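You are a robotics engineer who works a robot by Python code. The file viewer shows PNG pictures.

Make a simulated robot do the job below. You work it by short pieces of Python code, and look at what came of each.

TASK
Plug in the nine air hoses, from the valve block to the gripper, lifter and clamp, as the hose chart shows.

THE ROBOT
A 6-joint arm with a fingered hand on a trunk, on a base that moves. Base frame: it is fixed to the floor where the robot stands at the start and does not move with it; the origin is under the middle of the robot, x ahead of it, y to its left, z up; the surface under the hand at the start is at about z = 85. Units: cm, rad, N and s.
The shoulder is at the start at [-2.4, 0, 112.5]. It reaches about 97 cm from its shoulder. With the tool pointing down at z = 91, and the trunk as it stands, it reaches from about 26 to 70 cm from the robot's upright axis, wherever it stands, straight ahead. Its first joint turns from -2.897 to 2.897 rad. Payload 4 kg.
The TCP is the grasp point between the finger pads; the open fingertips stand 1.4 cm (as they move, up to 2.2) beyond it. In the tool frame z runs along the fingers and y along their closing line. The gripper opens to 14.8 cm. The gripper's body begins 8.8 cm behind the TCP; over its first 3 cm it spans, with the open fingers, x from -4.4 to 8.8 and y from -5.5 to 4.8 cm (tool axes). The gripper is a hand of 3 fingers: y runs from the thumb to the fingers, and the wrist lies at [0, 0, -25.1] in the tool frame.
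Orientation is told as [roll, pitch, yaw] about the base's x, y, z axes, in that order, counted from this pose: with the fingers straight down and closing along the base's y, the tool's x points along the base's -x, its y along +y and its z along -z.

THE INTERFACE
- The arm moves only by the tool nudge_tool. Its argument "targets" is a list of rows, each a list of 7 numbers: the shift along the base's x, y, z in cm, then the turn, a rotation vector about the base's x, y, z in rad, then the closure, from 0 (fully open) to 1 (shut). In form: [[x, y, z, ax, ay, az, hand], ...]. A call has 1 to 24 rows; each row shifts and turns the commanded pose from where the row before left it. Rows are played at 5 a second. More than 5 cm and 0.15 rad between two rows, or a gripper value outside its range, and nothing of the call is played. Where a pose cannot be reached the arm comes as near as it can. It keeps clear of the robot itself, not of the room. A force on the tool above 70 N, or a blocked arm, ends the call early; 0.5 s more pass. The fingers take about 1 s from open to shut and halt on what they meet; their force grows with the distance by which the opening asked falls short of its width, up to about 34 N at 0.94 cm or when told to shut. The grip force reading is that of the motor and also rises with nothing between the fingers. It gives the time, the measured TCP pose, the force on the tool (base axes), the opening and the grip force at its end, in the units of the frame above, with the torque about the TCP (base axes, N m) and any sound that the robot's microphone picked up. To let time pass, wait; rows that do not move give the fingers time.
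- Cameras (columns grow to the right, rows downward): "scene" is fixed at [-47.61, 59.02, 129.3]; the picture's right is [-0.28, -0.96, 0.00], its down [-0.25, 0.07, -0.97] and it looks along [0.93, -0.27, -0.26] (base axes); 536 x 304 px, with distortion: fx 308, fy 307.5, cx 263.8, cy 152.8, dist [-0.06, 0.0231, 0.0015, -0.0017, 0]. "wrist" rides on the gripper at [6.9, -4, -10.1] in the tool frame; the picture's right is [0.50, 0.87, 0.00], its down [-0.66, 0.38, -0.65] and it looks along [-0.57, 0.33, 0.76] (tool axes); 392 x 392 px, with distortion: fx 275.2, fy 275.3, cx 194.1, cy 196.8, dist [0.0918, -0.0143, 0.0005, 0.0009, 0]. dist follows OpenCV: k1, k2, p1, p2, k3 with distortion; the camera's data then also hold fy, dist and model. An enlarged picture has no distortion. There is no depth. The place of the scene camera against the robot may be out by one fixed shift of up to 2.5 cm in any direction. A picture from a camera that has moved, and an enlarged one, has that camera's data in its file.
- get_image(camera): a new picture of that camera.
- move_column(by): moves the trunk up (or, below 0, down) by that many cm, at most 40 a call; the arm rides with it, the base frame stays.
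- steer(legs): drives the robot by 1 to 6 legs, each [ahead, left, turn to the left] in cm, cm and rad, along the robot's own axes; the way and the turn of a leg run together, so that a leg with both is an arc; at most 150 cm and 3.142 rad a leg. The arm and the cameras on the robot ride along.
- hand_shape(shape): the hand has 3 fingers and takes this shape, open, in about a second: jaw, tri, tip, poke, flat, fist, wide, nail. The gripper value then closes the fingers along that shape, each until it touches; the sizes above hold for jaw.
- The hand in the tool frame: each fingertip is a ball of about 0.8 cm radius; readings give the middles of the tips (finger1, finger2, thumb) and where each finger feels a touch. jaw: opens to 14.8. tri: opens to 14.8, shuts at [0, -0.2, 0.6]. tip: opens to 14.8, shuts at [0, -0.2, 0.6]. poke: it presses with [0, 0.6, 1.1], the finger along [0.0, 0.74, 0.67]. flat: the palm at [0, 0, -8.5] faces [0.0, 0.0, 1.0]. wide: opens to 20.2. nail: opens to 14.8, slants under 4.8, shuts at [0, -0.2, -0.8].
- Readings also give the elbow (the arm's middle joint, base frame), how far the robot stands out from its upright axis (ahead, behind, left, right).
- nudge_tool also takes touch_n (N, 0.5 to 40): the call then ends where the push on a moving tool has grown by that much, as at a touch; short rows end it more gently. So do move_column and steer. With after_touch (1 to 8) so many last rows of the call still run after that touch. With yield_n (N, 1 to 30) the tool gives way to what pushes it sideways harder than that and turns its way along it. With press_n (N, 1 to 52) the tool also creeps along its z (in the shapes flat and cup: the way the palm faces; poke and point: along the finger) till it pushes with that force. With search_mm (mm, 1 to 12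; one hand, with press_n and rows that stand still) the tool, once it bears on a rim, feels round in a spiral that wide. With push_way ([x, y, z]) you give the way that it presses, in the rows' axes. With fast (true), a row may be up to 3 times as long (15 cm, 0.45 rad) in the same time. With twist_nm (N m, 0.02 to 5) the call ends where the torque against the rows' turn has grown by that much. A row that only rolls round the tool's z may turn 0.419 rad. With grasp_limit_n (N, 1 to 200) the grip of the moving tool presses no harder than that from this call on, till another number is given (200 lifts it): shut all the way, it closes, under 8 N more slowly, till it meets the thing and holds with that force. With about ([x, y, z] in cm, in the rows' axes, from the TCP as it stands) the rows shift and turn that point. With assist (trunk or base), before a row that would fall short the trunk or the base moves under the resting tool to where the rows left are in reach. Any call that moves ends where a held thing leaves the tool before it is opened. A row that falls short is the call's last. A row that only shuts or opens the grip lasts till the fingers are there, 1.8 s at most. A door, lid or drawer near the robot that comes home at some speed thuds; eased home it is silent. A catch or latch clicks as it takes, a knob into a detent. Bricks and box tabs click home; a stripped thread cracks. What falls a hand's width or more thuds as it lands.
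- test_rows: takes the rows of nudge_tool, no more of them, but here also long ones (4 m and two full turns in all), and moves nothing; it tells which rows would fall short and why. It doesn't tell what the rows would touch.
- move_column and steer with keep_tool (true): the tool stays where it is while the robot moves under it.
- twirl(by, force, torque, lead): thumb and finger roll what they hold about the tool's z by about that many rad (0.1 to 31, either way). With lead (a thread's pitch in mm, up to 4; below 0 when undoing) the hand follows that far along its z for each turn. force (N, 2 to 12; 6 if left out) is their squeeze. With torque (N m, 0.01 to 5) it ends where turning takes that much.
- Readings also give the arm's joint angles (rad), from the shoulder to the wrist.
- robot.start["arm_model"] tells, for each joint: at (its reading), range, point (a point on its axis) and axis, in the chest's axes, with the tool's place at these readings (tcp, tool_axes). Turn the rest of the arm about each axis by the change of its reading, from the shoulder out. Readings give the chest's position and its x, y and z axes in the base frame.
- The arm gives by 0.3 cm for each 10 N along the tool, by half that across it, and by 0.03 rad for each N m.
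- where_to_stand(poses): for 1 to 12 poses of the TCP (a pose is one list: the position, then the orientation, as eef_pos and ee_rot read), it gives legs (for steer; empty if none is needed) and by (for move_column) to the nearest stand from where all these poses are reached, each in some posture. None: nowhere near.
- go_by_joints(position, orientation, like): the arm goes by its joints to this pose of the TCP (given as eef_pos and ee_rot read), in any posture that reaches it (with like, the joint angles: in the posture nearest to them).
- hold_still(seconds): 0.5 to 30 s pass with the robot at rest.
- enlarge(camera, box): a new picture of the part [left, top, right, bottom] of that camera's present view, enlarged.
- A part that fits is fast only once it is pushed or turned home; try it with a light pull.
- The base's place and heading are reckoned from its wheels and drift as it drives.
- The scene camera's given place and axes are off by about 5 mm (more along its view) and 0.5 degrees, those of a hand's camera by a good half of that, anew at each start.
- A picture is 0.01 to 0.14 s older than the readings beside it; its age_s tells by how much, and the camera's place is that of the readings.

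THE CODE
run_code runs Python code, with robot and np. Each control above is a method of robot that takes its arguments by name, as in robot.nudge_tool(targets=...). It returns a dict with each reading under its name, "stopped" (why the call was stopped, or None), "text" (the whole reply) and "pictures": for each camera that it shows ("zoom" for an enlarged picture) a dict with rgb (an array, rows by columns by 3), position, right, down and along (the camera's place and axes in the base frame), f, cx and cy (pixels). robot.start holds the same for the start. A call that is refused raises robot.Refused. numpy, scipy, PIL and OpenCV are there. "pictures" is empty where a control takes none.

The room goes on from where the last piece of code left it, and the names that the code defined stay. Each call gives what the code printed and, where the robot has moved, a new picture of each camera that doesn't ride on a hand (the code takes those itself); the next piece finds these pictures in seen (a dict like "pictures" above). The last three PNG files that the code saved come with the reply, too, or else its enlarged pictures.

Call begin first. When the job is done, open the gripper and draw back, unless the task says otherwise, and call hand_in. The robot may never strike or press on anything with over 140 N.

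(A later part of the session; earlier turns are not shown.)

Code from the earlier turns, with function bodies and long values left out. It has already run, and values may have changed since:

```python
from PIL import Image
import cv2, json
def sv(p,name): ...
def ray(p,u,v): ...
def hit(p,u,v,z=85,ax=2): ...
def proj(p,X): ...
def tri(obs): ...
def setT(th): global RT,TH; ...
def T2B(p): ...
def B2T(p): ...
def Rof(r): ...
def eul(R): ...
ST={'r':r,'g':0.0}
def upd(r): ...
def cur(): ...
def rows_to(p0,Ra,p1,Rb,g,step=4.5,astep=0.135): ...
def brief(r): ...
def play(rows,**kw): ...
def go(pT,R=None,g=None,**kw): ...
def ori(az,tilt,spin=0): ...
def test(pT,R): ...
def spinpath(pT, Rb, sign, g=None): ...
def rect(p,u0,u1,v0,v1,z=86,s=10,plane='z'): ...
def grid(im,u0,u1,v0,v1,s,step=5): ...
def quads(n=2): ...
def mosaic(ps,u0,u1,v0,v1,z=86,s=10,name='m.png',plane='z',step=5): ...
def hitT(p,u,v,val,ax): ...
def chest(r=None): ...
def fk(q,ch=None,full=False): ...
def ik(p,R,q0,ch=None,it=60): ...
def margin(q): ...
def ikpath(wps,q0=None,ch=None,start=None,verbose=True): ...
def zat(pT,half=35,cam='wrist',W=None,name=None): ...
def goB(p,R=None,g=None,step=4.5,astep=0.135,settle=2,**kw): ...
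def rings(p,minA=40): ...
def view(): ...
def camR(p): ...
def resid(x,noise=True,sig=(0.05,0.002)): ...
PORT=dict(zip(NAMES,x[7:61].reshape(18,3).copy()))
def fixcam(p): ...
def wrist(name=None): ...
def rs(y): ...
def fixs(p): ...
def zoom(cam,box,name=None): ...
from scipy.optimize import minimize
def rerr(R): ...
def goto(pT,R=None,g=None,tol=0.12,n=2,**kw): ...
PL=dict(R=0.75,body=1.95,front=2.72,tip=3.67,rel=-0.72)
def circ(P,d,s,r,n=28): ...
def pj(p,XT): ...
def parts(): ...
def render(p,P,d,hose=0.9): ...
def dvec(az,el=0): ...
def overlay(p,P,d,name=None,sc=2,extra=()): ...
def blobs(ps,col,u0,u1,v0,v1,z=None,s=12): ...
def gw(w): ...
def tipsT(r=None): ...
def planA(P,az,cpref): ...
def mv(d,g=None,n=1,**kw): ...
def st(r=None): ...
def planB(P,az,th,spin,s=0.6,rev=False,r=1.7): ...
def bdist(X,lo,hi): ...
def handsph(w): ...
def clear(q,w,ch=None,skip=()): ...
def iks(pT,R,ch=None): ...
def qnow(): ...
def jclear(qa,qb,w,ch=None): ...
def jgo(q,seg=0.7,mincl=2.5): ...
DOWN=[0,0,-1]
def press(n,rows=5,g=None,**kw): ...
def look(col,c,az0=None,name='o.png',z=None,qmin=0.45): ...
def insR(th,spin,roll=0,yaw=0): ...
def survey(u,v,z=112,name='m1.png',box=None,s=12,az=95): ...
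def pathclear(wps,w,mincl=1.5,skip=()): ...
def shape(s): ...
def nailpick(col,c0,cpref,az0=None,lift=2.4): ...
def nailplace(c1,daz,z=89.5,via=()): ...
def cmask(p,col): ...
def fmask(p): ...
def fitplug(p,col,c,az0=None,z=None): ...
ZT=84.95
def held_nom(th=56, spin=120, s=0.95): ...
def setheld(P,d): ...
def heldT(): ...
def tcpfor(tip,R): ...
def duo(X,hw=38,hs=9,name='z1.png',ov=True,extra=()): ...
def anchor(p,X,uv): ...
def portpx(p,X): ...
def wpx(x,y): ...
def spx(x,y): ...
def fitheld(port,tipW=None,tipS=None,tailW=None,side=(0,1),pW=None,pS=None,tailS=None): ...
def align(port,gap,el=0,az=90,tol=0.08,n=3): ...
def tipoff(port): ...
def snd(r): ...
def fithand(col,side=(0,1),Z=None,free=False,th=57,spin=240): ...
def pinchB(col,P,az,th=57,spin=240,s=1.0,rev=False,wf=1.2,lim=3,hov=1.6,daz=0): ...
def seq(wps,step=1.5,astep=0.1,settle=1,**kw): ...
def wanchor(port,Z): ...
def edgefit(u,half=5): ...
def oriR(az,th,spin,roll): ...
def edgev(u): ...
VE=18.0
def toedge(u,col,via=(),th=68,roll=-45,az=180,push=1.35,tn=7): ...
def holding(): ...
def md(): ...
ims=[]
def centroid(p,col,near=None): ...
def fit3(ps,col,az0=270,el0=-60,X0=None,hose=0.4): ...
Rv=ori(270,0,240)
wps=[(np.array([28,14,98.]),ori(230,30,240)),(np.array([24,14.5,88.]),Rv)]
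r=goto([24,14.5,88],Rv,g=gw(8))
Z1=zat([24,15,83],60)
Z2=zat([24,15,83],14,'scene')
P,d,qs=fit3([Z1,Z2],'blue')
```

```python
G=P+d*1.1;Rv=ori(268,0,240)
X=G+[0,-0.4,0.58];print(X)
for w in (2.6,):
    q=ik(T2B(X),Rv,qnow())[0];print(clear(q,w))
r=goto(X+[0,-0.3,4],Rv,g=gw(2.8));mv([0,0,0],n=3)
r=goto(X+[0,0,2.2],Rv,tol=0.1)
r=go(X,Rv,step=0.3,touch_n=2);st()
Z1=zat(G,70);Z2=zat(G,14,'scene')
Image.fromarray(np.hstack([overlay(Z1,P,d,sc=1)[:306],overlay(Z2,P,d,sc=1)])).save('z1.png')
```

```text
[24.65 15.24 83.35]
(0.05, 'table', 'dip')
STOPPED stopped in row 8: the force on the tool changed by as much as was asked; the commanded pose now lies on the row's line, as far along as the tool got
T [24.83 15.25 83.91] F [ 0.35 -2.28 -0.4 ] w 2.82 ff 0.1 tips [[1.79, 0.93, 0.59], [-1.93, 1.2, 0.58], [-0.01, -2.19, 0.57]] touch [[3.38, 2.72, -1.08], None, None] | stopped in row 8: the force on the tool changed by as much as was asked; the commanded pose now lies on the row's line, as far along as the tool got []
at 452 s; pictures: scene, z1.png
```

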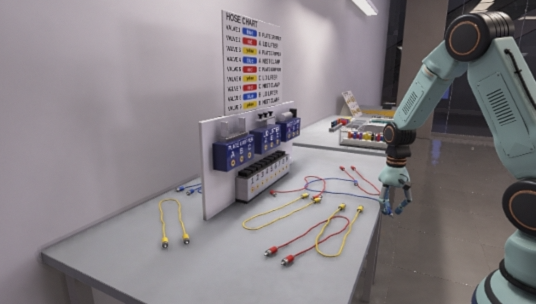

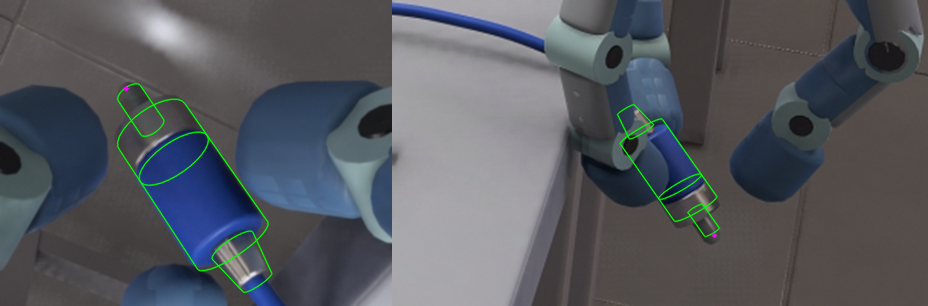

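```python
r=mv([-0.15,-0.3,0],g=gw(2.2),n=4);st()
r=go([24.65,14.95,83.25],Rv,step=0.2,touch_n=2.5);st()
Z1=zat(G,70);Z2=zat(G,14,'scene')
Image.fromarray(np.hstack([overlay(Z1,P,d,sc=1)[:306],overlay(Z2,P,d,sc=1)])).save('z1.png')
```

```text
T [24.52 14.91 84.1 ] F [ 0.71 -0.02 -0.2 ] w 2.18 ff 0.1 tips [[1.73, 1.02, 0.6], [-1.66, 0.93, 0.55], [0.04, -1.87, 0.58]] touch None | None []
T [24.75 15.06 83.16] F [0.51 0.34 0.  ] w 2.13 ff 0.0 tips [[1.56, 0.9, 0.6], [-1.66, 0.93, 0.55], [0.04, -1.87, 0.58]] touch [[3.49, 2.9, -1.92], None, None] | None []
at 455 s; pictures: scene, z1.png
```

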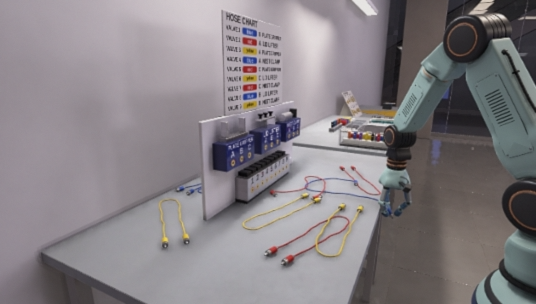

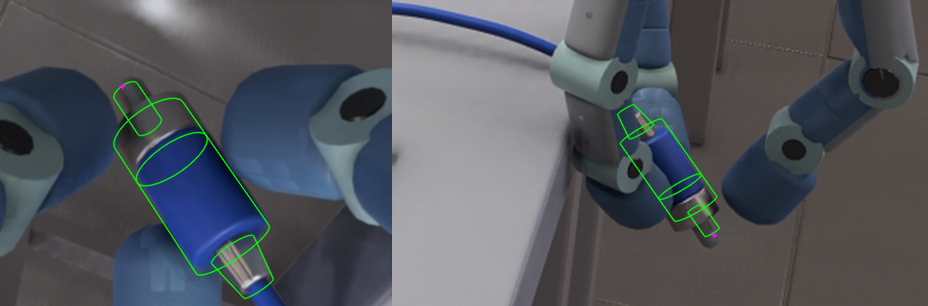

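```python
ims=[]
r=mv([0,0,0],g=1.0,n=8,grasp_limit_n=5);st();ims.append(np.hstack([zat(G,70)['rgb'][43:349],zat(G,14,'scene')['rgb'][:,100:436]]))
r=mv([0,-0.8,0.5],n=4);r=mv([0,0,0],n=6,grasp_limit_n=12);st();ims.append(np.hstack([zat(G,70)['rgb'][43:349],zat(G,14,'scene')['rgb'][:,100:436]]))
Image.fromarray(np.hstack(ims)).save('z1.png')
```

```text
T [24.74 15.07 83.16] F [-0.04 -0.1   0.03] w 1.23 ff 5.1 tips [[1.26, 0.65, 0.65], [-1.25, 0.73, 0.57], [-0.04, -1.34, 0.52]] touch [[0.72, 0.52, 0.53], [-0.72, 0.59, 0.54], [0.06, -0.71, 0.82]] | None []
T [24.62 14.35 83.69] F [ 0.16  0.09 -0.27] w 1.29 ff 12.4 tips [[1.23, 0.68, 0.63], [-1.27, 0.63, 0.6], [-0.02, -1.01, 0.32]] touch [[0.69, 0.63, 0.49], [-0.8, 0.54, 0.51], [0.07, -0.59, 0.64]] | None []
at 459 s; pictures: scene, z1.png
```

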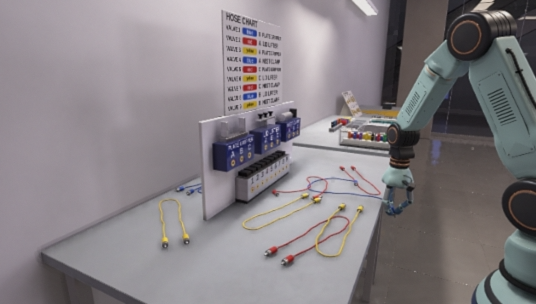

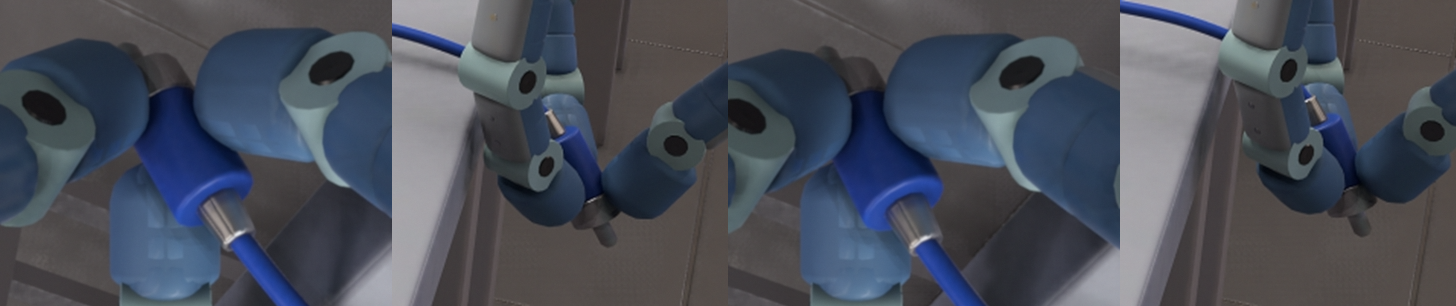

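```python
def fithand(col,Zs=None,ov=True):
    """free 5-dof fit of the held plug in a wrist zoom, tied to the fingertip triangle"""
    P0,d0=heldT();Z=zat(P0+d0*1.2,66);Wt=(1-2*cmask(Z,col))*(1-fmask(Z));tp=tipsT()
    a=np.cross(d0,[0.3,0.2,1.]);a/=np.linalg.norm(a);b=np.cross(d0,a);A=max(1,(render(Z,P0,d0,0.25)*(1-fmask(Z))).sum())
    def mk(y):
        d=d0+a*y[3]*.6+b*y[4]*.6;d/=np.linalg.norm(d);return P0+d0*1.2+y[:3]-d*1.2,d
    def dist(P,d): e=tp-P;return np.linalg.norm(e-np.outer(e@d,d),axis=1)
    def cost(y):
        P,d=mk(y);ds=dist(P,d)
        return float((render(Z,P,d,hose=0.25)*Wt).sum())/A+0.01*(((ds[0]-ds[1])/0.1)**2+((ds[:2].mean()-1.33)/0.12)**2+((ds[2]-1.33)/0.25)**2)
    y=np.zeros(5)
    for sc in(0.35,0.15,0.05):
        s=minimize(cost,y,method='Nelder-Mead',options=dict(initial_simplex=np.vstack([y,y+sc*np.eye(5)]),xatol=0.01,fatol=1e-3,maxfev=300));y=s.x
    P,d=mk(y);setheld(P,d);ST['Zw']=Z;r_=render(Z,P,d,hose=0.25);q=-(r_*Wt).sum()/max(1,(r_*(1-fmask(Z))).sum())
    print('inhand s',(tp-P)@d,'dist',dist(P,d),'tool d',ST['hd'],'ang %.0f'%np.degrees(np.arccos(ST['hd'][2])),'az %.1f el %.1f q %.2f'%(np.degrees(np.arctan2(d[1],d[0])),np.degrees(np.arcsin(d[2])),q))
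    return overlay(Z,P,d,sc=1)
ST['hd']=np.array([0,-np.sin(0.42),np.cos(0.42)]);ST['hp']=np.array([0,0.25,0.58])-ST['hd']*1.6
ims=[fithand('blue')]
X0=B2T(cur()[0])
wps=[(X0+[0,-0.5,6],cur()[1]),(np.array([22,22,94.]),ori(190,25,240)),(np.array([18,36,94.]),ori(120,55,240))]
ikpath(wps)
r=seq(wps,step=2,astep=0.1);st()
ims.append(fithand('blue'));Image.fromarray(np.hstack(ims)).save('z1.png')
Z=zat(B2T(cur()[0]),16,'scene',name='z3.png')
```

```text
inhand s [1.32 0.97 1.88] dist [1.35 1.32 1.03] tool d [ 0.14 -0.58  0.8 ] ang 37 az -105.7 el -53.2 q 0.94
  q [ 0.77  0.11  0.    2.16  0.19  0.74 -0.86] margin 0.38 err 0.000 minq6 0.66 elbow [  4.67  -3.17 137.66] wrist [ 24.58  13.82 114.76]
  q [0.75 0.35 0.   1.7  0.39 1.34 0.47] margin 0.38 err 0.000 minq6 0.66 elbow [ 10.51   2.7  133.49] wrist [ 32.44  23.84 116.72]
  q [0.74 0.34 0.   2.02 1.49 1.01 0.78] margin 0.38 err 0.000 minq6 0.66 elbow [ 10.19   2.61 133.65] wrist [ 28.27  18.21 108.38]
T [17.89 35.92 93.74] F [-0.29 -0.27  0.5 ] w 1.14 ff 12.5 tips [[1.15, 0.83, 0.68], [-1.27, 0.63, 0.6], [0.0, -1.04, 0.41]] touch [[0.79, 0.59, 0.49], [-0.71, 0.58, 0.57], [0.07, -0.57, 0.73]] | None []
inhand s [1.23 1.   1.77] dist [1.26 1.25 1.33] tool d [ 0.11 -0.48  0.87] ang 29 az 113.8 el -6.5 q 0.81
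at 467 s; pictures: scene, z1.png, z3.png
```

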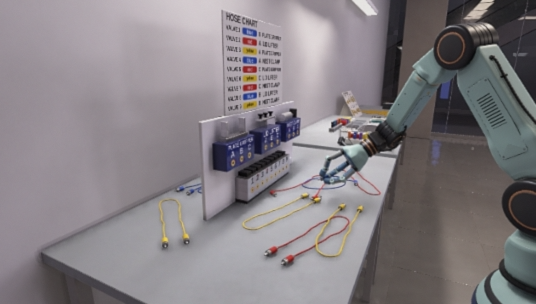

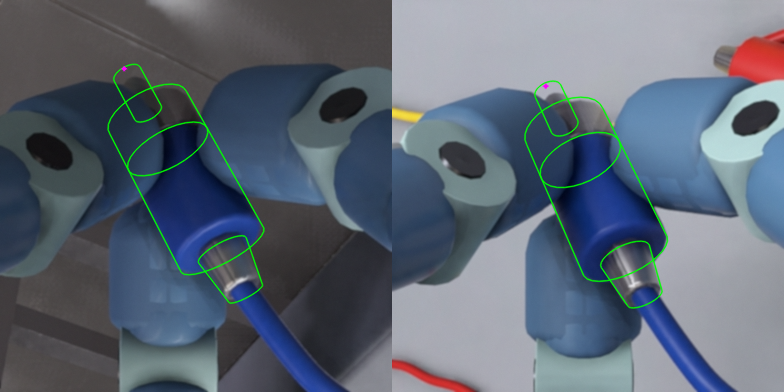

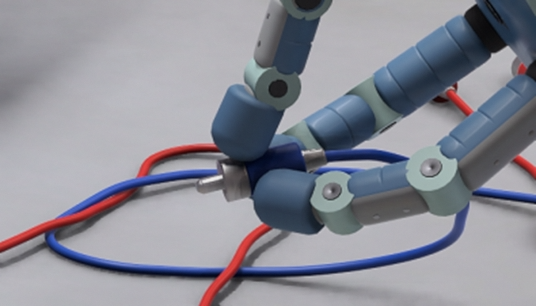

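```python
R=insR(65,240,18)
wps=[(tcpfor(PORT['V1']+[3,-7,2],R),R),(tcpfor(PORT['V1']+[0,-1.8,0],R),R)]
ikpath(wps);print(pathclear(wps,1.5,mincl=1))
r=seq(wps,step=2,astep=0.08,settle=2);st()
def duo(X,hw=70,hs=11,name='z1.png',ov=True,extra=()):
    W=wrist();Zw=zat(X,hw,W=W);Zs=zat(X,hs,'scene');ST['Zw'],ST['Zs']=Zw,Zs;showduo(name,ov,extra)
def enh(p):
    p=dict(p);im=np.asarray(p['rgb']).astype(np.uint8);lab=cv2.cvtColor(im,cv2.COLOR_RGB2LAB);lab[...,0]=cv2.createCLAHE(3.0,(3,3)).apply(lab[...,0]);p['rgb']=cv2.cvtColor(lab,cv2.COLOR_LAB2RGB);return p
def showduo(name='z1.png',ov=True,extra=(),Zw=None,Zs=None):
    P,d=heldT() if ov else (None,None)
    a=overlay(enh(Zw or ST['Zw']),P,d,sc=2,extra=extra)[:612];b=overlay(enh(Zs or ST['Zs']),P,d,sc=2,extra=extra)[:,144:928]
    Image.fromarray(np.hstack([a,b])).save(name)
duo(PORT['V1']+[0,-2.5,0],hw=75,hs=11,ov=False)
```

```text
q [0.34 0.42 0.   2.1  2.5  0.81 0.68] margin 0.37 err 0.000 minq6 0.81 elbow [  5.46   8.03 131.19] wrist [ 12.99  24.67 101.61]
  q [0.24 0.53 0.   1.95 2.6  0.74 0.65] margin 0.26 err 0.000 minq6 0.74 elbow [  4.4   11.25 128.43] wrist [ 9.99 29.87 99.61]
(2.52, 'valve', 'tip')
T [ 6.75 52.66 89.74] F [ 0.58  0.34 -0.38] w 1.23 ff 12.2 tips [[1.06, 0.72, 0.61], [-1.27, 0.63, 0.6], [0.0, -1.04, 0.41]] touch [[0.72, 0.6, 0.52], [-0.66, 0.62, 0.46], [-0.06, -0.55, 0.76]] | None []
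at 470 s; pictures: scene, z1.png
```

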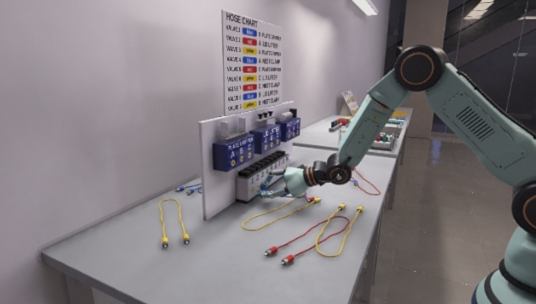

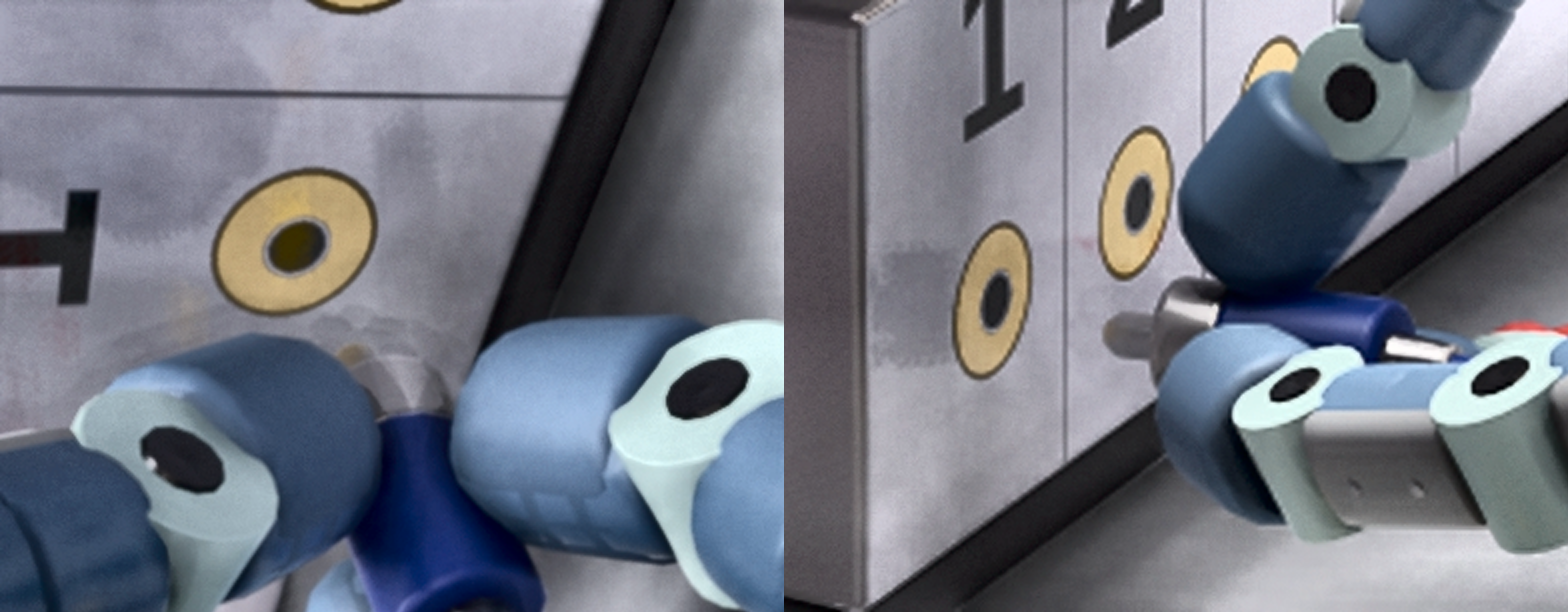

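```python
def fitduo(port,col,tipW=None,tipS=None,tailS=None,tailW=None,pW=None,pS=None,useS=True):
    X=PORT[port];Zw,Zs=ST['Zw'],ST['Zs']
    pW=wpx(*pW) if pW else portpx(Zw,X);pS=spx(*pS) if pS else portpx(Zs,X)
    if pW is not None: ST['offW']=anchor(Zw,X,pW)['position']-Zw['position']
    else: print('wrist: port not seen')
    if pS is not None: ST['offS']=anchor(Zs,X,pS)['position']-Zs['position']
    else: print('scene: port not seen')
    Aw=dict(Zw);Aw['position']=Zw['position']+ST['offW'];As=dict(Zs);As['position']=Zs['position']+ST.get('offS',0)
    ps=[Aw,As] if useS else [Aw];P0,d0=heldT();tp=tipsT()+B2T(ST['offW'])
    Ws=[(1-2*cmask(p,col))*(1-fmask(p)) for p in ps];ar=[max(1,render(p,P0,d0,0.25).sum()) for p in ps]
    if useS:
        keep=cv2.dilate((render(As,P0,d0,0.25)>0.5).astype(np.uint8),np.ones((41,41),np.uint8));Ws[1]=np.where(keep>0,Ws[1],np.maximum(Ws[1],0))
    a=np.array([1.,0,0]);b=np.array([0,0,1.])
    def mk(y):
        d=d0+a*y[3]*.5+b*y[4]*.5;d/=np.linalg.norm(d);return P0+d0*1.2+y[:3]-d*1.2,d
    def dist(P,d): e=tp-P;return np.linalg.norm(e-np.outer(e@d,d),axis=1)
    def pts(P,d):
        o=[]
        if tipW: o+=list((pj(Aw,P+d*(PL['tip']-0.1))[0]-wpx(*tipW))/3)
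        if tailW: o+=list((pj(Aw,P+d*PL['rel'])[0]-wpx(*tailW))/3)
        if tipS: o+=list((pj(As,P+d*(PL['tip']-0.02))[0]-spx(*tipS))/1.5)
        if tailS: o+=list((pj(As,P+d*PL['rel'])[0]-spx(*tailS))/2)
        return np.array(o)
    def cost(y):
        P,d=mk(y);ds=dist(P,d)
        return sum(w*float((render(p,P,d,hose=0.25)*W).sum())/A for p,W,A,w in zip(ps,Ws,ar,(1,0.6)))+0.004*(((ds[0]-ds[1])/0.2)**2+((ds.mean()-1.3)/0.2)**2+(pts(P,d)**2).sum())
    y=np.zeros(5)
    for sc in(0.3,0.12,0.04):
        s=minimize(cost,y,method='Nelder-Mead',options=dict(initial_simplex=np.vstack([y,y+sc*np.eye(5)]),xatol=0.005,fatol=3e-4,maxfev=300));y=s.x
    P,d=mk(y);setheld(P,d)
    print('tip-port',P+d*PL['tip']-X,'az %.1f el %.1f'%(np.degrees(np.arctan2(d[1],d[0])),np.degrees(np.arcsin(d[2]))),'res',pts(P,d),'offW',B2T(ST['offW']),'s',(tp-P)@d,'dist',dist(P,d),'tool d',ST['hd'])
    showduo('z2.png',Zw=Aw,Zs=As)
fitduo('V1','blue')
fitduo('V1','blue',tipW=(349,352),tipS=(1104,333),tailS=(1453,358))
```

```text
tip-port [ 0.05 -1.69  0.24] az 87.1 el 0.1 res [] offW [ 0.07 -0.02 -0.15] s [1.1  1.03 1.65] dist [1.21 1.37 1.08] tool d [ 0.04 -0.44  0.9 ]
tip-port [-0.18 -1.68 -0.03] az 91.8 el -4.7 res [ 0.23  1.87  1.89 -0.29 -0.9   1.6 ] offW [ 0.07 -0.02 -0.15] s [1.08 1.13 1.5 ] dist [1.18 1.36 1.18] tool d [-0.01 -0.34  0.94]
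at 470 s; pictures: z2.png
```

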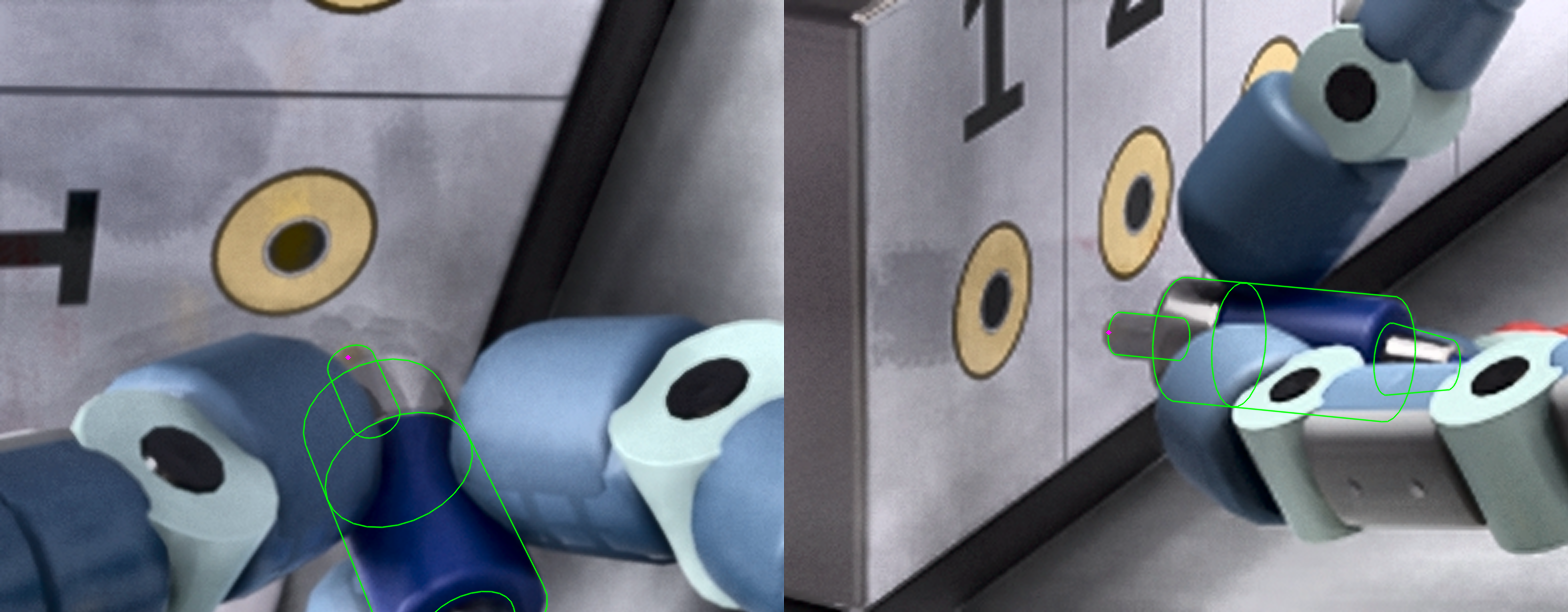

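```python
r=align('V1',0.45,el=0);st()
ims=[]
def both(X,hw=70,hs=9): return np.hstack([enh(zat(X,hw))['rgb'][43:349],enh(zat(X,hs,'scene'))['rgb'][:,80:456]])
ims.append(both(PORT['V1']+[0,-1.3,0]))
for k in range(9):
    e=tipoff('V1');cor=[-e[0],0,-e[2]] if e[1]<-0.1 else [0,0,0]
    r=play([list(T2B(np.array([0,0.2,0])+cor))+[0,0,0,ST['g']]]+[[0,0,0,0,0,0,ST['g']]]*3)
    F=B2T(r['mean force']);print(k,tipoff('V1'),'F',F,'ff',r['finger_force'],'w',r['gripper_width'],r.get('touch'),snd(r),r['stopped'])
    if F[1]<-5 or r['stopped'] or not holding(): break
ims.append(both(PORT['V1']+[0,-1.3,0]));Image.fromarray(np.hstack(ims)).save('z1.png')
```

```text
tip-port [ 0.08 -0.36 -0.08] [-0.  1.  0.]
T [ 6.92 53.93 89.45] F [ 0.35 -0.08 -0.5 ] w 1.25 ff 12.0 tips [[1.12, 0.62, 0.64], [-1.2, 0.63, 0.63], [-0.02, -1.05, 0.4]] touch [[0.72, 0.42, 0.55], [-0.68, 0.53, 0.45], [0.0, -0.58, 0.6]] | None []
0 [-0.08 -0.29 -0.01] F [-0.1  -0.14  0.19] ff 12.7 w 1.25 [[0.73, 0.48, 0.54], [-0.71, 0.53, 0.47], [-0.09, -0.61, 0.57]] [] None
1 [0.03 0.06 0.11] F [ 0.23 -0.02 -0.14] ff 12.0 w 1.25 [[0.68, 0.4, 0.49], [-0.67, 0.49, 0.53], [0.09, -0.6, 0.67]] [] None
2 [0.12 0.21 0.06] F [-0.   -2.12 -0.9 ] ff 12.0 w 1.29 [[0.72, 0.47, 0.55], [-0.68, 0.5, 0.51], [0.0, -0.64, 0.58]] [] None
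3 [-0.07  0.28 -0.  ] F [ 0.08 -3.78 -0.83] ff 12.4 w 1.29 [[0.72, 0.45, 0.52], [-0.71, 0.56, 0.51], [0.02, -0.63, 0.55]] [] None
4 [0.08 0.36 0.05] F [ 0.27 -4.5  -0.84] ff 12.2 w 1.3 [[0.69, 0.47, 0.4], [-0.62, 0.53, 0.45], [0.0, -0.54, 0.53]] [] None
5 [-0.11  0.38  0.02] F [ 0.95 -6.69 -0.68] ff 11.7 w 1.3 [[0.77, 0.41, 0.5], [-0.74, 0.48, 0.47], [-0.03, -0.64, 0.5]] [] None
at 479 s; pictures: scene, z1.png
```

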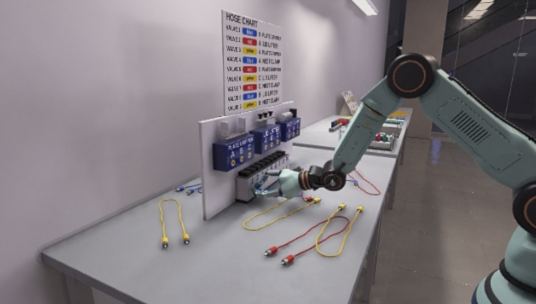

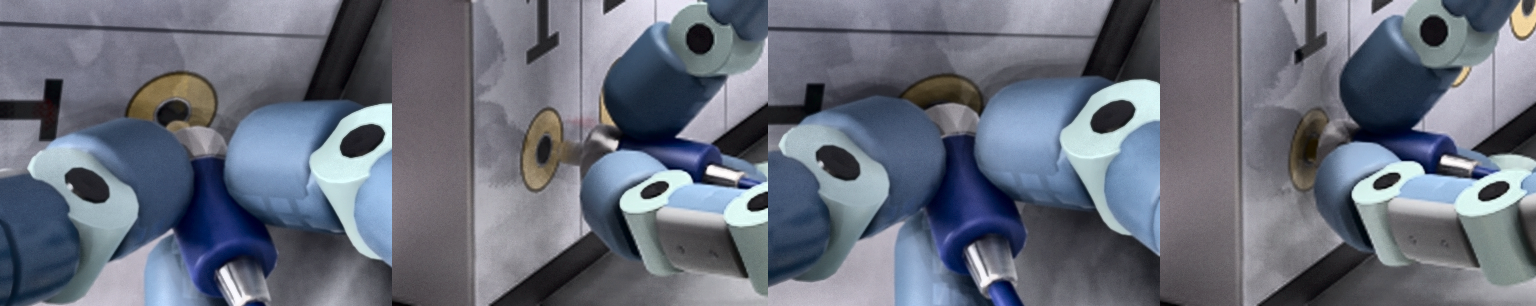

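```python
FWD=[float(a) for a in T2B([0,1,0])]
ims=[]
for pn in (10,14):
    r=play([[0,0,0,0,0,0,1.0]]*8,press_n=pn,push_way=FWD,grasp_limit_n=18)
    F=B2T(r['mean force']);print(pn,tipoff('V1'),'F',F,'ff',r['finger_force'],'w',r['gripper_width'],r.get('touch'),snd(r),r['stopped'])
    ims.append(both(PORT['V1']+[0,-1.3,0]))
    if snd(r): break
Image.fromarray(np.hstack(ims)).save('z1.png');print(r['text'])
```

```text
10 [-0.08  0.53  0.16] F [ 1.49 -8.49 -0.5 ] ff 18.0 w 1.21 [[0.62, 0.49, 0.55], [-0.81, 0.47, 0.51], [-0.04, -0.42, 0.45]] [] None
14 [0.05 0.91 0.13] F [  0.86 -11.85  -0.69] ff 18.1 w 1.2 [[0.67, 0.49, 0.5], [-0.66, 0.42, 0.54], [-0.05, -0.54, 0.49]] [] None
t: 482.2
eef_pos: [42.68, 35.67, 89.66]
ee_rot: [-1.221, -0.31, 2.379]
force: [-5.1, -7.6, -1.5]
mean force: [-7.45, -9.25, -0.69]
moment: [-0.07, 0.04, 0.0]
gripper_width: 1.2
finger_force: 18.1
shape: tri
fingertips: [[1.29, 0.65, 0.56], [-1.22, 0.61, 0.47], [-0.07, -0.99, 0.44]]
touch: [[0.67, 0.49, 0.5], [-0.66, 0.42, 0.54], [-0.05, -0.54, 0.49]]
joint angles: [0.211, 0.588, 0.0, 1.887, 2.723, 0.796, 0.569]
elbow: [11.96, 6.5, 126.62]
joints allow a turn about the tool's z of: [2.443, -3.491]
trunk travel left (down, up): [-17.5, 14.2]
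robot x, y, heading: [-8.56, -8.23, 0.828]
stands out: [68.7, 31.3, 34.2, 26.0]
chest position: [-13.18, -13.27, 103.11]
chest axes: [[0.6644, 0.7237, -0.1866], [-0.7366, 0.6763, 0.0002], [0.1263, 0.1373, 0.9824]]
at 482 s; pictures: scene, z1.png
```

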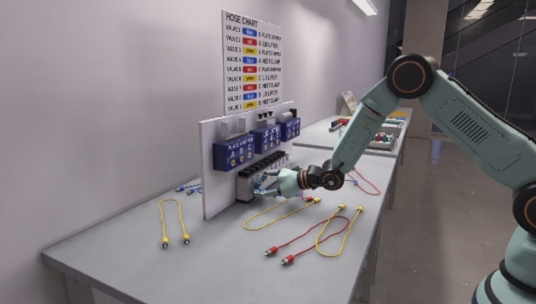

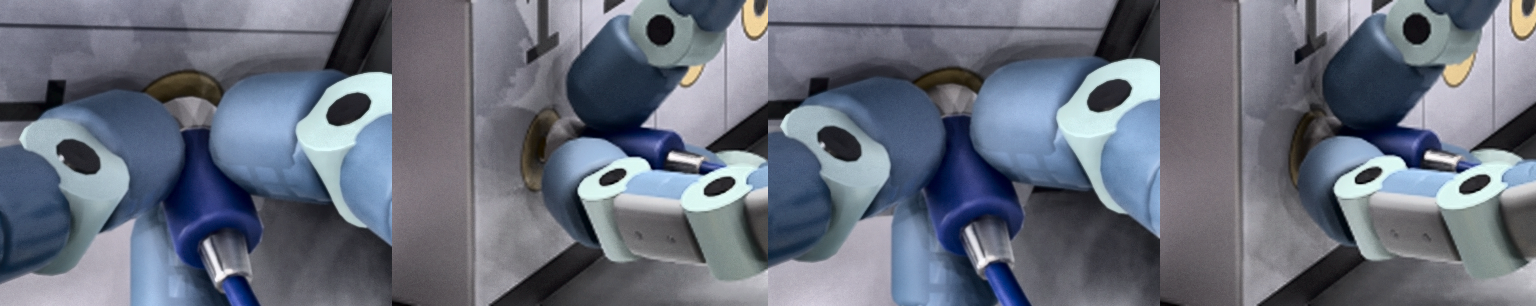

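```python
ims=[]
for pn in (14,20):
    r=play([[0,0,0,0,0,0,1.0]]*8,press_n=pn,push_way=FWD,grasp_limit_n=24)
    F=B2T(r['mean force']);print(pn,tipoff('V1'),'F',F,'ff',r['finger_force'],'w',r['gripper_width'],r.get('touch'),snd(r),r['stopped'])
    ims.append(both(PORT['V1']+[0,-1.3,0]))
    if snd(r): break
Image.fromarray(np.hstack(ims)).save('z1.png')
```

```text
14 [0.11 1.05 0.09] F [  1.46 -11.36  -0.56] ff 24.2 w 1.25 [[0.76, 0.48, 0.49], [-0.77, 0.56, 0.49], [0.0, -0.51, 0.48]] ['heard: snap'] None
at 484 s; pictures: scene, z1.png
```

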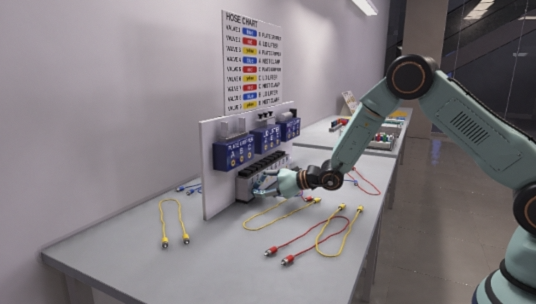

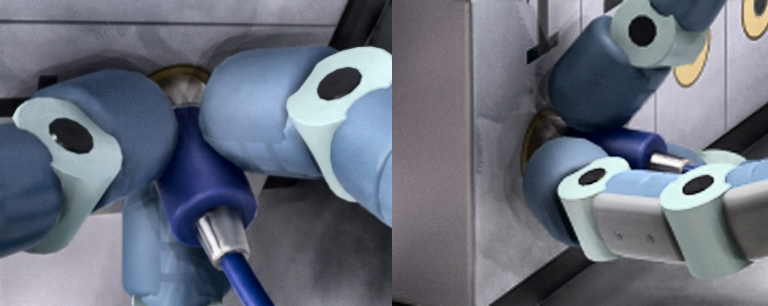

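```python
def unload(pull=3.0):
    for k in range(12):
        r=play([list(T2B([0,-0.2,0]))+[0,0,0,ST['g']]]+[[0,0,0,0,0,0,ST['g']]]*3);F=B2T(r['mean force'])
        if snd(r): print(snd(r))
        if F[1]>pull: break
    return F
F=unload();print(F,tipoff('V1'))
r=mv([0,0.15,0]);r=mv([0,0,0],g=gw(3.2),n=5);st()
r=mv([0,-2,0.8],n=4);r=mv([0,-2,3],n=4)
Image.fromarray(both(PORT['V1']+[0,-1.3,0],hw=70,hs=12)).save('z1.png')
```

```text
[ 2.33  4.84 -1.88] [0.03 0.93 0.14]
T [ 6.81 55.04 89.56] F [-0.24 -2.55 -0.8 ] w 3.15 ff 0.0 tips [[2.13, 1.2, 0.64], [-2.1, 1.15, 0.63], [-0.04, -2.24, 0.5]] touch [None, None, [-0.3, -2.41, 1.47]] | None []
at 494 s; pictures: scene, z1.png
```

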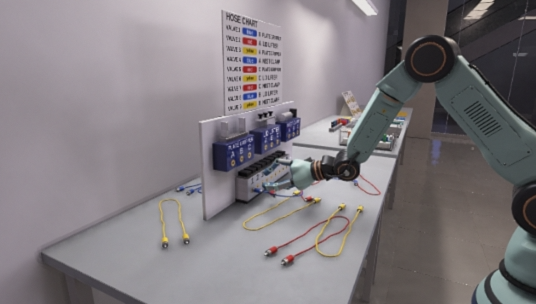

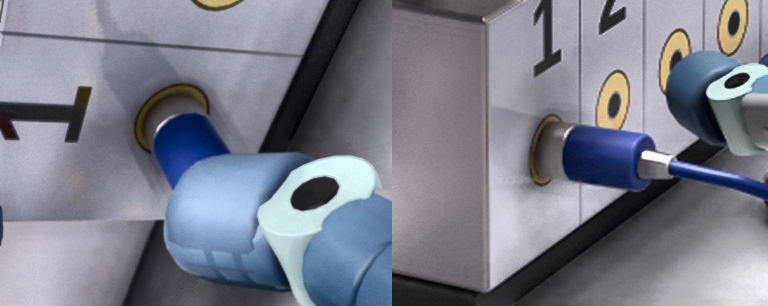

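```python
DONE=['V1']
r=mv([2,-6,8],n=4)
survey(24,36,z=116,box=(-10,62,12,62))
```

```text
blue [(39.07, 29.39)]
red [(14.1, 53.22), (15.19, 40.6), (54.4, 38.38)]
yellow [(17.93, 46.01), (15.31, 37.84), (14.19, 29.14), (15.2, 23.57)]
at 498 s; pictures: scene, m1.png
```

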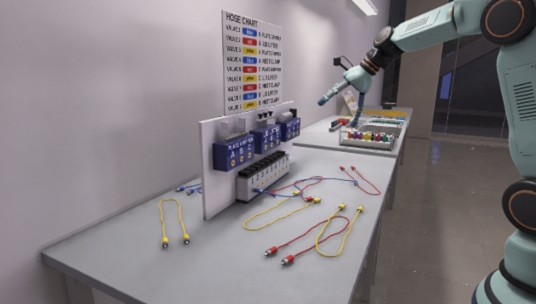

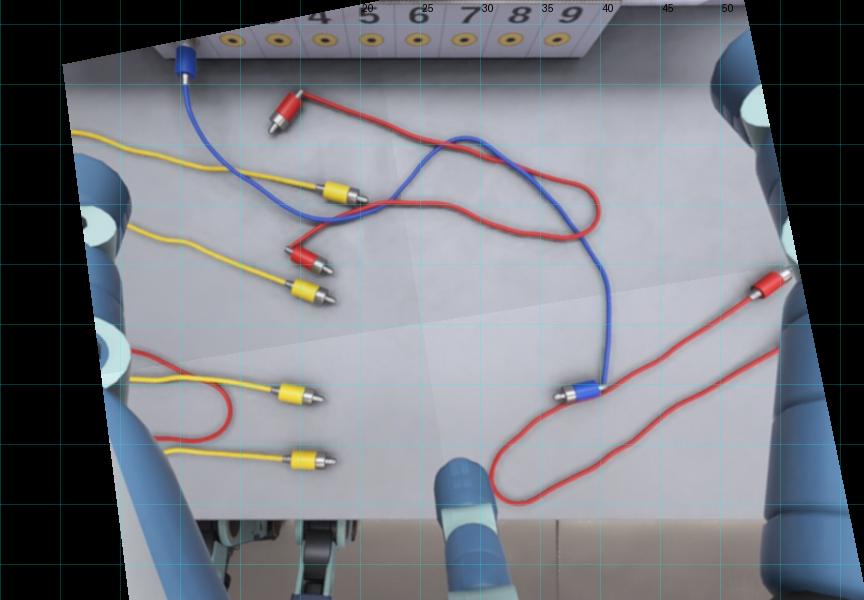

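```python
def hosept(col,c,rad=1.5,Z=None):
    Z=Z or zat([c[0],c[1],ZT+0.2],70);s=30;im,m=rect(Z,c[0]-rad,c[0]+rad,c[1]-rad,c[1]+rad,ZT+0.2,s)
    k=(cmask(dict(rgb=im),col)>0.7)&m&(fmask(dict(rgb=im))<0.5);yy,xx=np.nonzero(k);pts=np.stack([c[0]-rad+(xx+.5)/s,c[1]+rad-(yy+.5)/s],1)
    m0=pts.mean(0);e=np.linalg.svd(pts-m0,full_matrices=False)[2][0];return m0,np.degrees(np.arctan2(e[1],e[0])),Z
def hosepinch(col,c0,cpref,lim=6):
    X=np.array([c0[0],c0[1],ZT+5.5]);R=ori(cpref,0,180)
    pathclear([(X+[0,0,4],R),(X,R)],8)
    go(X+[0,0,4],R,g=gw(8));shape('nail');go(X,R,g=gw(8))
    m,az,Z=hosept(col,c0);print('hose',m,az);ims=[overlay(Z,None,None,sc=1,extra=[[m[0],m[1],ZT+.2]])]
    c=az+30+60*np.round((cpref-az-30)/60);lone=[f for f in (c+60,c-60,c+180) if abs(np.cos(np.radians(f-az)))<0.1][0]
    X=np.array([m[0],m[1],ZT])-dvec(lone)*0.2;R=ori(c,0,180)
    go(X+[0,0,3],R,g=gw(3.4));mv([0,0,0],n=3);goto(X+[0,0,0.7],R,tol=0.15)
    r=go(X+[0,0,-0.8],R,step=0.2,touch_n=2.5);print('touch z',tipsT()[:,2])
    r=press(3,rows=3);r=press(3,rows=14,g=1.0,grasp_limit_n=lim);st()
    ims.append(zoom('wrist',[120,120,280,280])['rgb']);r=mv([0,0,1.2],n=2);st();ims.append(zoom('wrist',[120,120,280,280])['rgb'])
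    Image.fromarray(np.hstack(ims)).save('z1.png');ST['held']=dict(c=c,az=az)
pathclear([(np.array([36,34,104.]),ori(120,15,180))],15)
go([36,34,104],ori(120,15,180))
hosepinch('blue',(40.3,35.5),120)
```

```text
hose [41.05 35.49] -90.12633835763403
STOPPED stopped in row 8: the force on the tool changed by as much as was asked; the commanded pose now lies on the row's line, as far along as the tool got
touch z [85.73 85.76 85.69]
T [41.17 35.51 85.07] F [-0.02  0.1   3.47] w 0.0 ff 6.0 tips [[0.66, 0.44, -0.73], [-0.61, 0.4, -0.7], [-0.02, -0.9, -0.71]] touch [[0.41, 0.32, 0.03], None, [-0.1, -0.57, 0.13]] | None []
T [41.25 35.39 86.26] F [ 0.64  0.05 -0.7 ] w 0.0 ff 5.7 tips [[0.66, 0.44, -0.73], [-0.61, 0.4, -0.7], [-0.02, -0.9, -0.71]] touch None | None []
at 513 s; pictures: scene, z1.png
```

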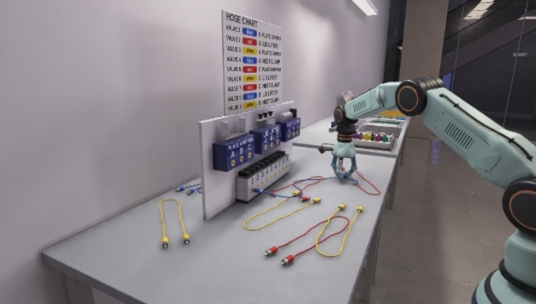

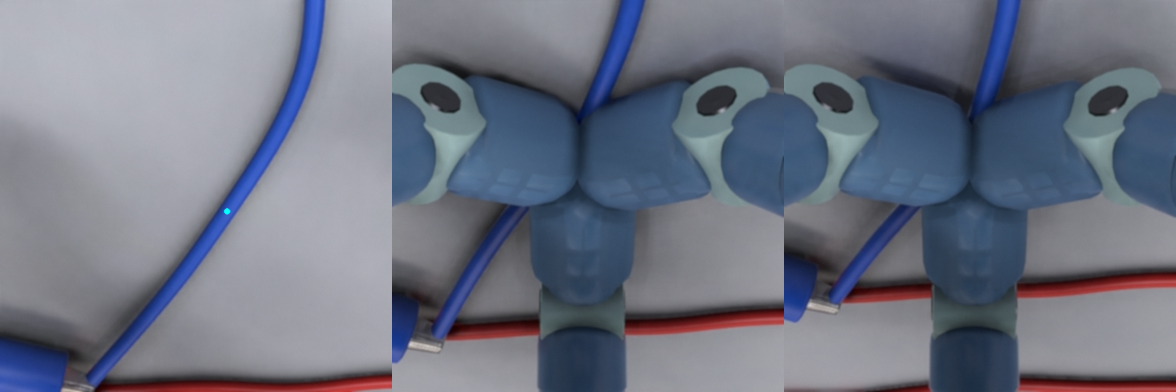

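```python
r=mv([0,0,-1.5],n=8,touch_n=3);st()
r=play([list(T2B([-0.35,0.45,0]))+[0,0,0,1.0]]*12,press_n=4,push_way=DOWN);st()
r=mv([0,0,5],n=4);r=mv([0,-4,2],g=gw(9),n=6)
Q=quads();mosaic(Q,28,48,22,45,z=85.5,s=25,name='m1.png')
```

```text
STOPPED stopped in row 8: the force on the tool changed by as much as was asked; the commanded pose now lies on the row's line, as far along as the tool got
T [41.32 35.51 85.07] F [-0.43 -0.27  0.8 ] w 0.0 ff 5.7 tips [[0.66, 0.44, -0.73], [-0.61, 0.4, -0.7], [-0.02, -0.9, -0.71]] touch [[0.54, 0.43, 0.01], None, None] | stopped in row 8: the force on the tool changed by as much as was asked; the commanded pose now lies on the row's line, as far along as the tool got []
T [36.98 40.88 85.09] F [ 0.08 -1.84  4.4 ] w 0.0 ff 5.7 tips [[0.66, 0.44, -0.73], [-0.61, 0.4, -0.7], [-0.02, -0.9, -0.71]] touch [[0.48, 0.2, 0.1], [-0.55, 0.41, -0.04], [-0.13, -0.61, 0.07]] | None []
at 524 s; pictures: scene, m1.png
```

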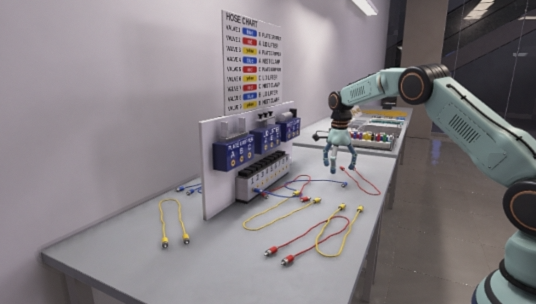

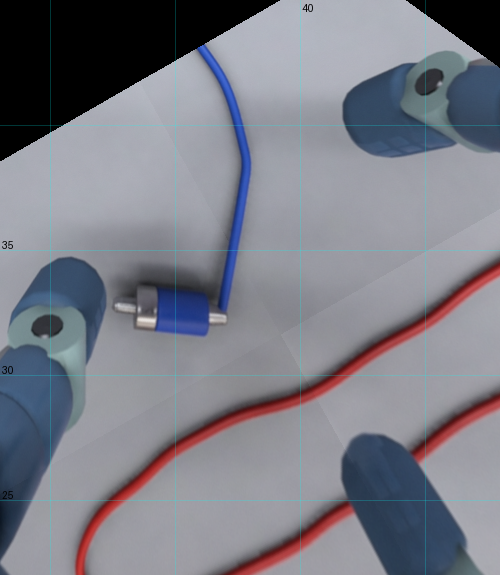

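```python
def nailpick(col,c0,cpref,az0=None,lift=2.4,side=None,wopen=3.6):
    X=np.array([c0[0],c0[1],ZT+5.5]);R=ori(cpref,0,180)
    pathclear([(X+[0,0,4],R),(X,R)],8)
    go(X+[0,0,4],R,g=gw(8));shape('nail');go(X,R,g=gw(8))
    P,az=look(col,c0,az0,name=None,z=85.68);ims=[ST['ov']]
    if side is None: c=az+30+60*np.round((cpref-az-30)/60)
    else: c=az+90*side+60+120*np.round((cpref-(az+90*side+60))/120)
    X,c=planA(P,az,c);X[2]=ZT;R=ori(c,0,180)
    pathclear([(X+[0,0,4],R),(X,R)],7,mincl=0.8)
    go(X+[0,0,4],R,g=gw(wopen));mv([0,0,0],n=3)
    goto(X+[0,0,1.0],R,tol=0.15)
    r=go(X+[0,0,-0.6],R,step=0.2,touch_n=2.5);print('touch z',tipsT()[:,2],r.get('touch'))
    ims.append(zoom('wrist',[100,100,300,300])['rgb'])
    r=press(3,rows=3)
    r=press(3,rows=10,g=1.0,grasp_limit_n=5)
    r=mv([0,0,lift],n=int(np.ceil(lift/0.8)));st()
    ims.append(zoom('wrist',[100,100,300,300])['rgb']);Image.fromarray(np.hstack(ims)).save('z1.png')
    ST['held']=dict(c=c,az=az)
    if not holding(): raise Exception('nail pick failed')
    return P,az,c
def hang(u,daz,over=3.5,z=89,via=()):
    c=ST['held']['c'];R=ori(c+daz,0,180);p0=B2T(cur()[0]);vE=VE-over-2.14
    pts=[np.array([v[0],v[1],z]) for v in via] or [np.array([(p0[0]+2*u)/3,(p0[1]+2*23)/3,z])]
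    pts+=[np.array([u,min(23,p0[1]),z])]
    wps=[(np.array([p0[0],p0[1],z]),cur()[1])]+[(p,ori(c+daz*(k+1)/len(pts),0,180)) for k,p in enumerate(pts)]+[(np.array([u,vE+2,ZT+1.5]),R),(np.array([u,vE,ZT+0.4]),R)]
    pathclear(wps,7)
    r=seq(wps,step=1.5,astep=0.1,settle=2);st()
    if r['stopped'] or not holding(): raise Exception('lost on the way')
    ims=[zat([u,16,84],26,'scene')['rgb'][:,70:466]]
    mv([0,0,0],g=gw(2.4),n=5);mv([0,0,0],g=gw(4),n=5);ims.append(zat([u,16,84],26,'scene')['rgb'][:,70:466])
    mv([0,0,1],g=gw(6),n=4);r=mv([0,0,5],n=4);ims.append(zat([u,16,84],26,'scene')['rgb'][:,70:466])
    Image.fromarray(np.hstack(ims)).save('z2.png')
P,az,c=nailpick('blue',(35.3,32.5),145,175,side=-1);print(az,c)
hang(23,270-az%360)
```

```text
plug blue [36.15 32.67 85.68] az 174.1 q 0.81
STOPPED stopped in row 8: the force on the tool changed by as much as was asked; the commanded pose now lies on the row's line, as far along as the tool got
touch z [85.9  85.77 85.85] [None, [-1.9, 1.01, 0.04], None]
T [34.56 32.39 87.16] F [ 0.06 -0.36  0.1 ] w 2.07 ff 5.0 tips [[1.6, 0.92, -0.85], [-1.35, 0.87, -0.97], [0.03, -1.83, -0.9]] touch [[0.96, 0.6, -0.89], [-0.93, 0.99, -0.97], [0.23, -1.3, -0.94]] | None []
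174.11030220096183 144.11030220096183
T [22.89 12.33 85.44] F [ 0.13  0.43 -0.71] w 2.11 ff 2.9 tips [[1.48, 0.78, -0.86], [-1.45, 0.8, -0.88], [0.03, -1.92, -0.75]] touch [[0.99, 0.46, -0.8], [-0.96, 1.07, -0.98], [0.26, -1.3, -0.9]] | None []
at 547 s; pictures: scene, z1.png, z2.png
```

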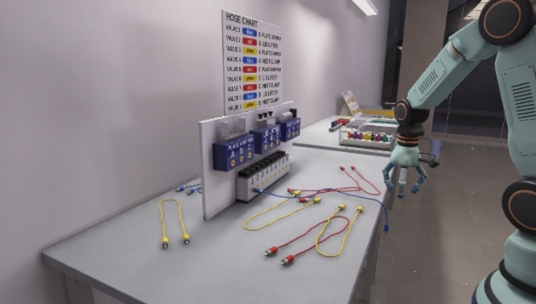

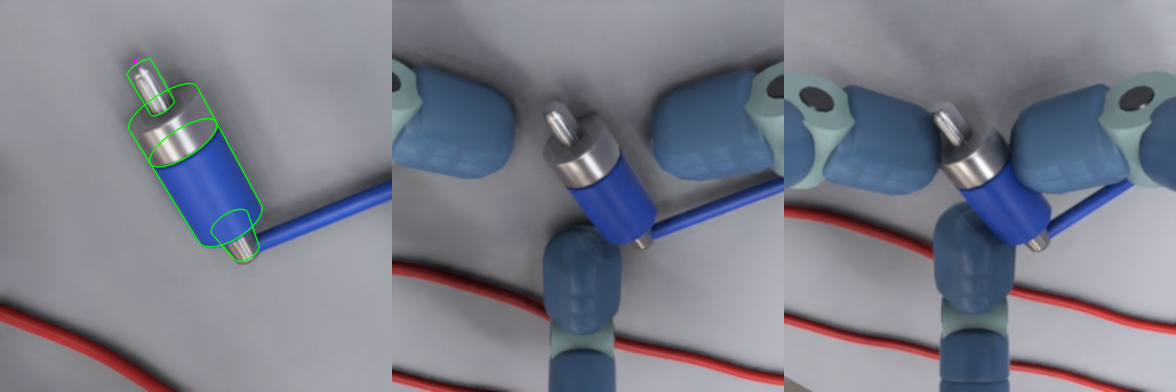

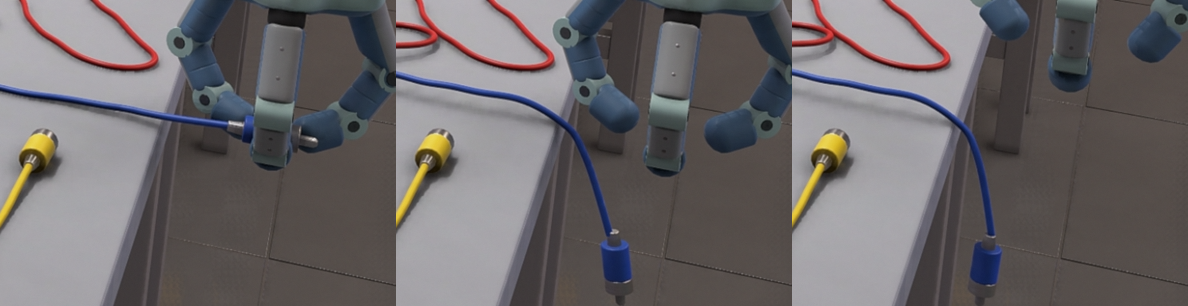

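```python
def chuckR(tilt,az=90): return ori(az,tilt,60)
shape('tri')
Rc=chuckR(25)
wps=[(np.array([23,9,90.]),ori(210,0,180)),(np.array([23,10,81.]),Rc)]
ikpath(wps+[(np.array([23,16,78.5]),Rc)])
mv([0,0,0],g=gw(7),n=3)
r=seq(wps,step=3,astep=0.12,settle=2);brief(r)
Z1=zat([23,16,77],70);Z2=zat([23,16,77],16,'scene')
P,d,qs=fit3([Z1,Z2],'blue',el0=-85)
Image.fromarray(np.hstack([overlay(Z1,P,d,sc=1)[43:349],overlay(Z2,P,d,sc=1)])).save('z1.png');W=wrist('w.png')
```

```text
q [ 0.83  0.01  0.    2.3   0.21  0.72 -0.98] margin 0.26 err 0.000 minq6 0.72 elbow [  2.34  -5.93 138.71] wrist [ 23.01   9.   115.07]
  q [ 1.03  0.25  0.    2.56  1.62  0.52 -2.54] margin 0.01 err 0.000 minq6 0.46 elbow [ 10.22  -2.44 136.  ] wrist [ 23.    -0.6  103.72]
  q [ 0.85  0.35  0.    2.45  1.77  0.46 -2.54] margin 0.01 err 0.000 minq6 0.46 elbow [ 11.53   1.3  133.79] wrist [ 23.     5.4  101.22]
T [23.14 10.07 81.24] rot [0.434, 0.004, -0.748] F [-0.39 -0.91  0.1 ] w 6.92 ff 0.1 stop None q [1.03, 0.239, 0.0, 2.557, 1.583, 0.524, -2.513]
fit3 [23.33 15.42 78.28] az 235 el -87 [np.float32(0.96), np.float32(0.92)]
at 554 s; pictures: scene, z1.png, w.png
```

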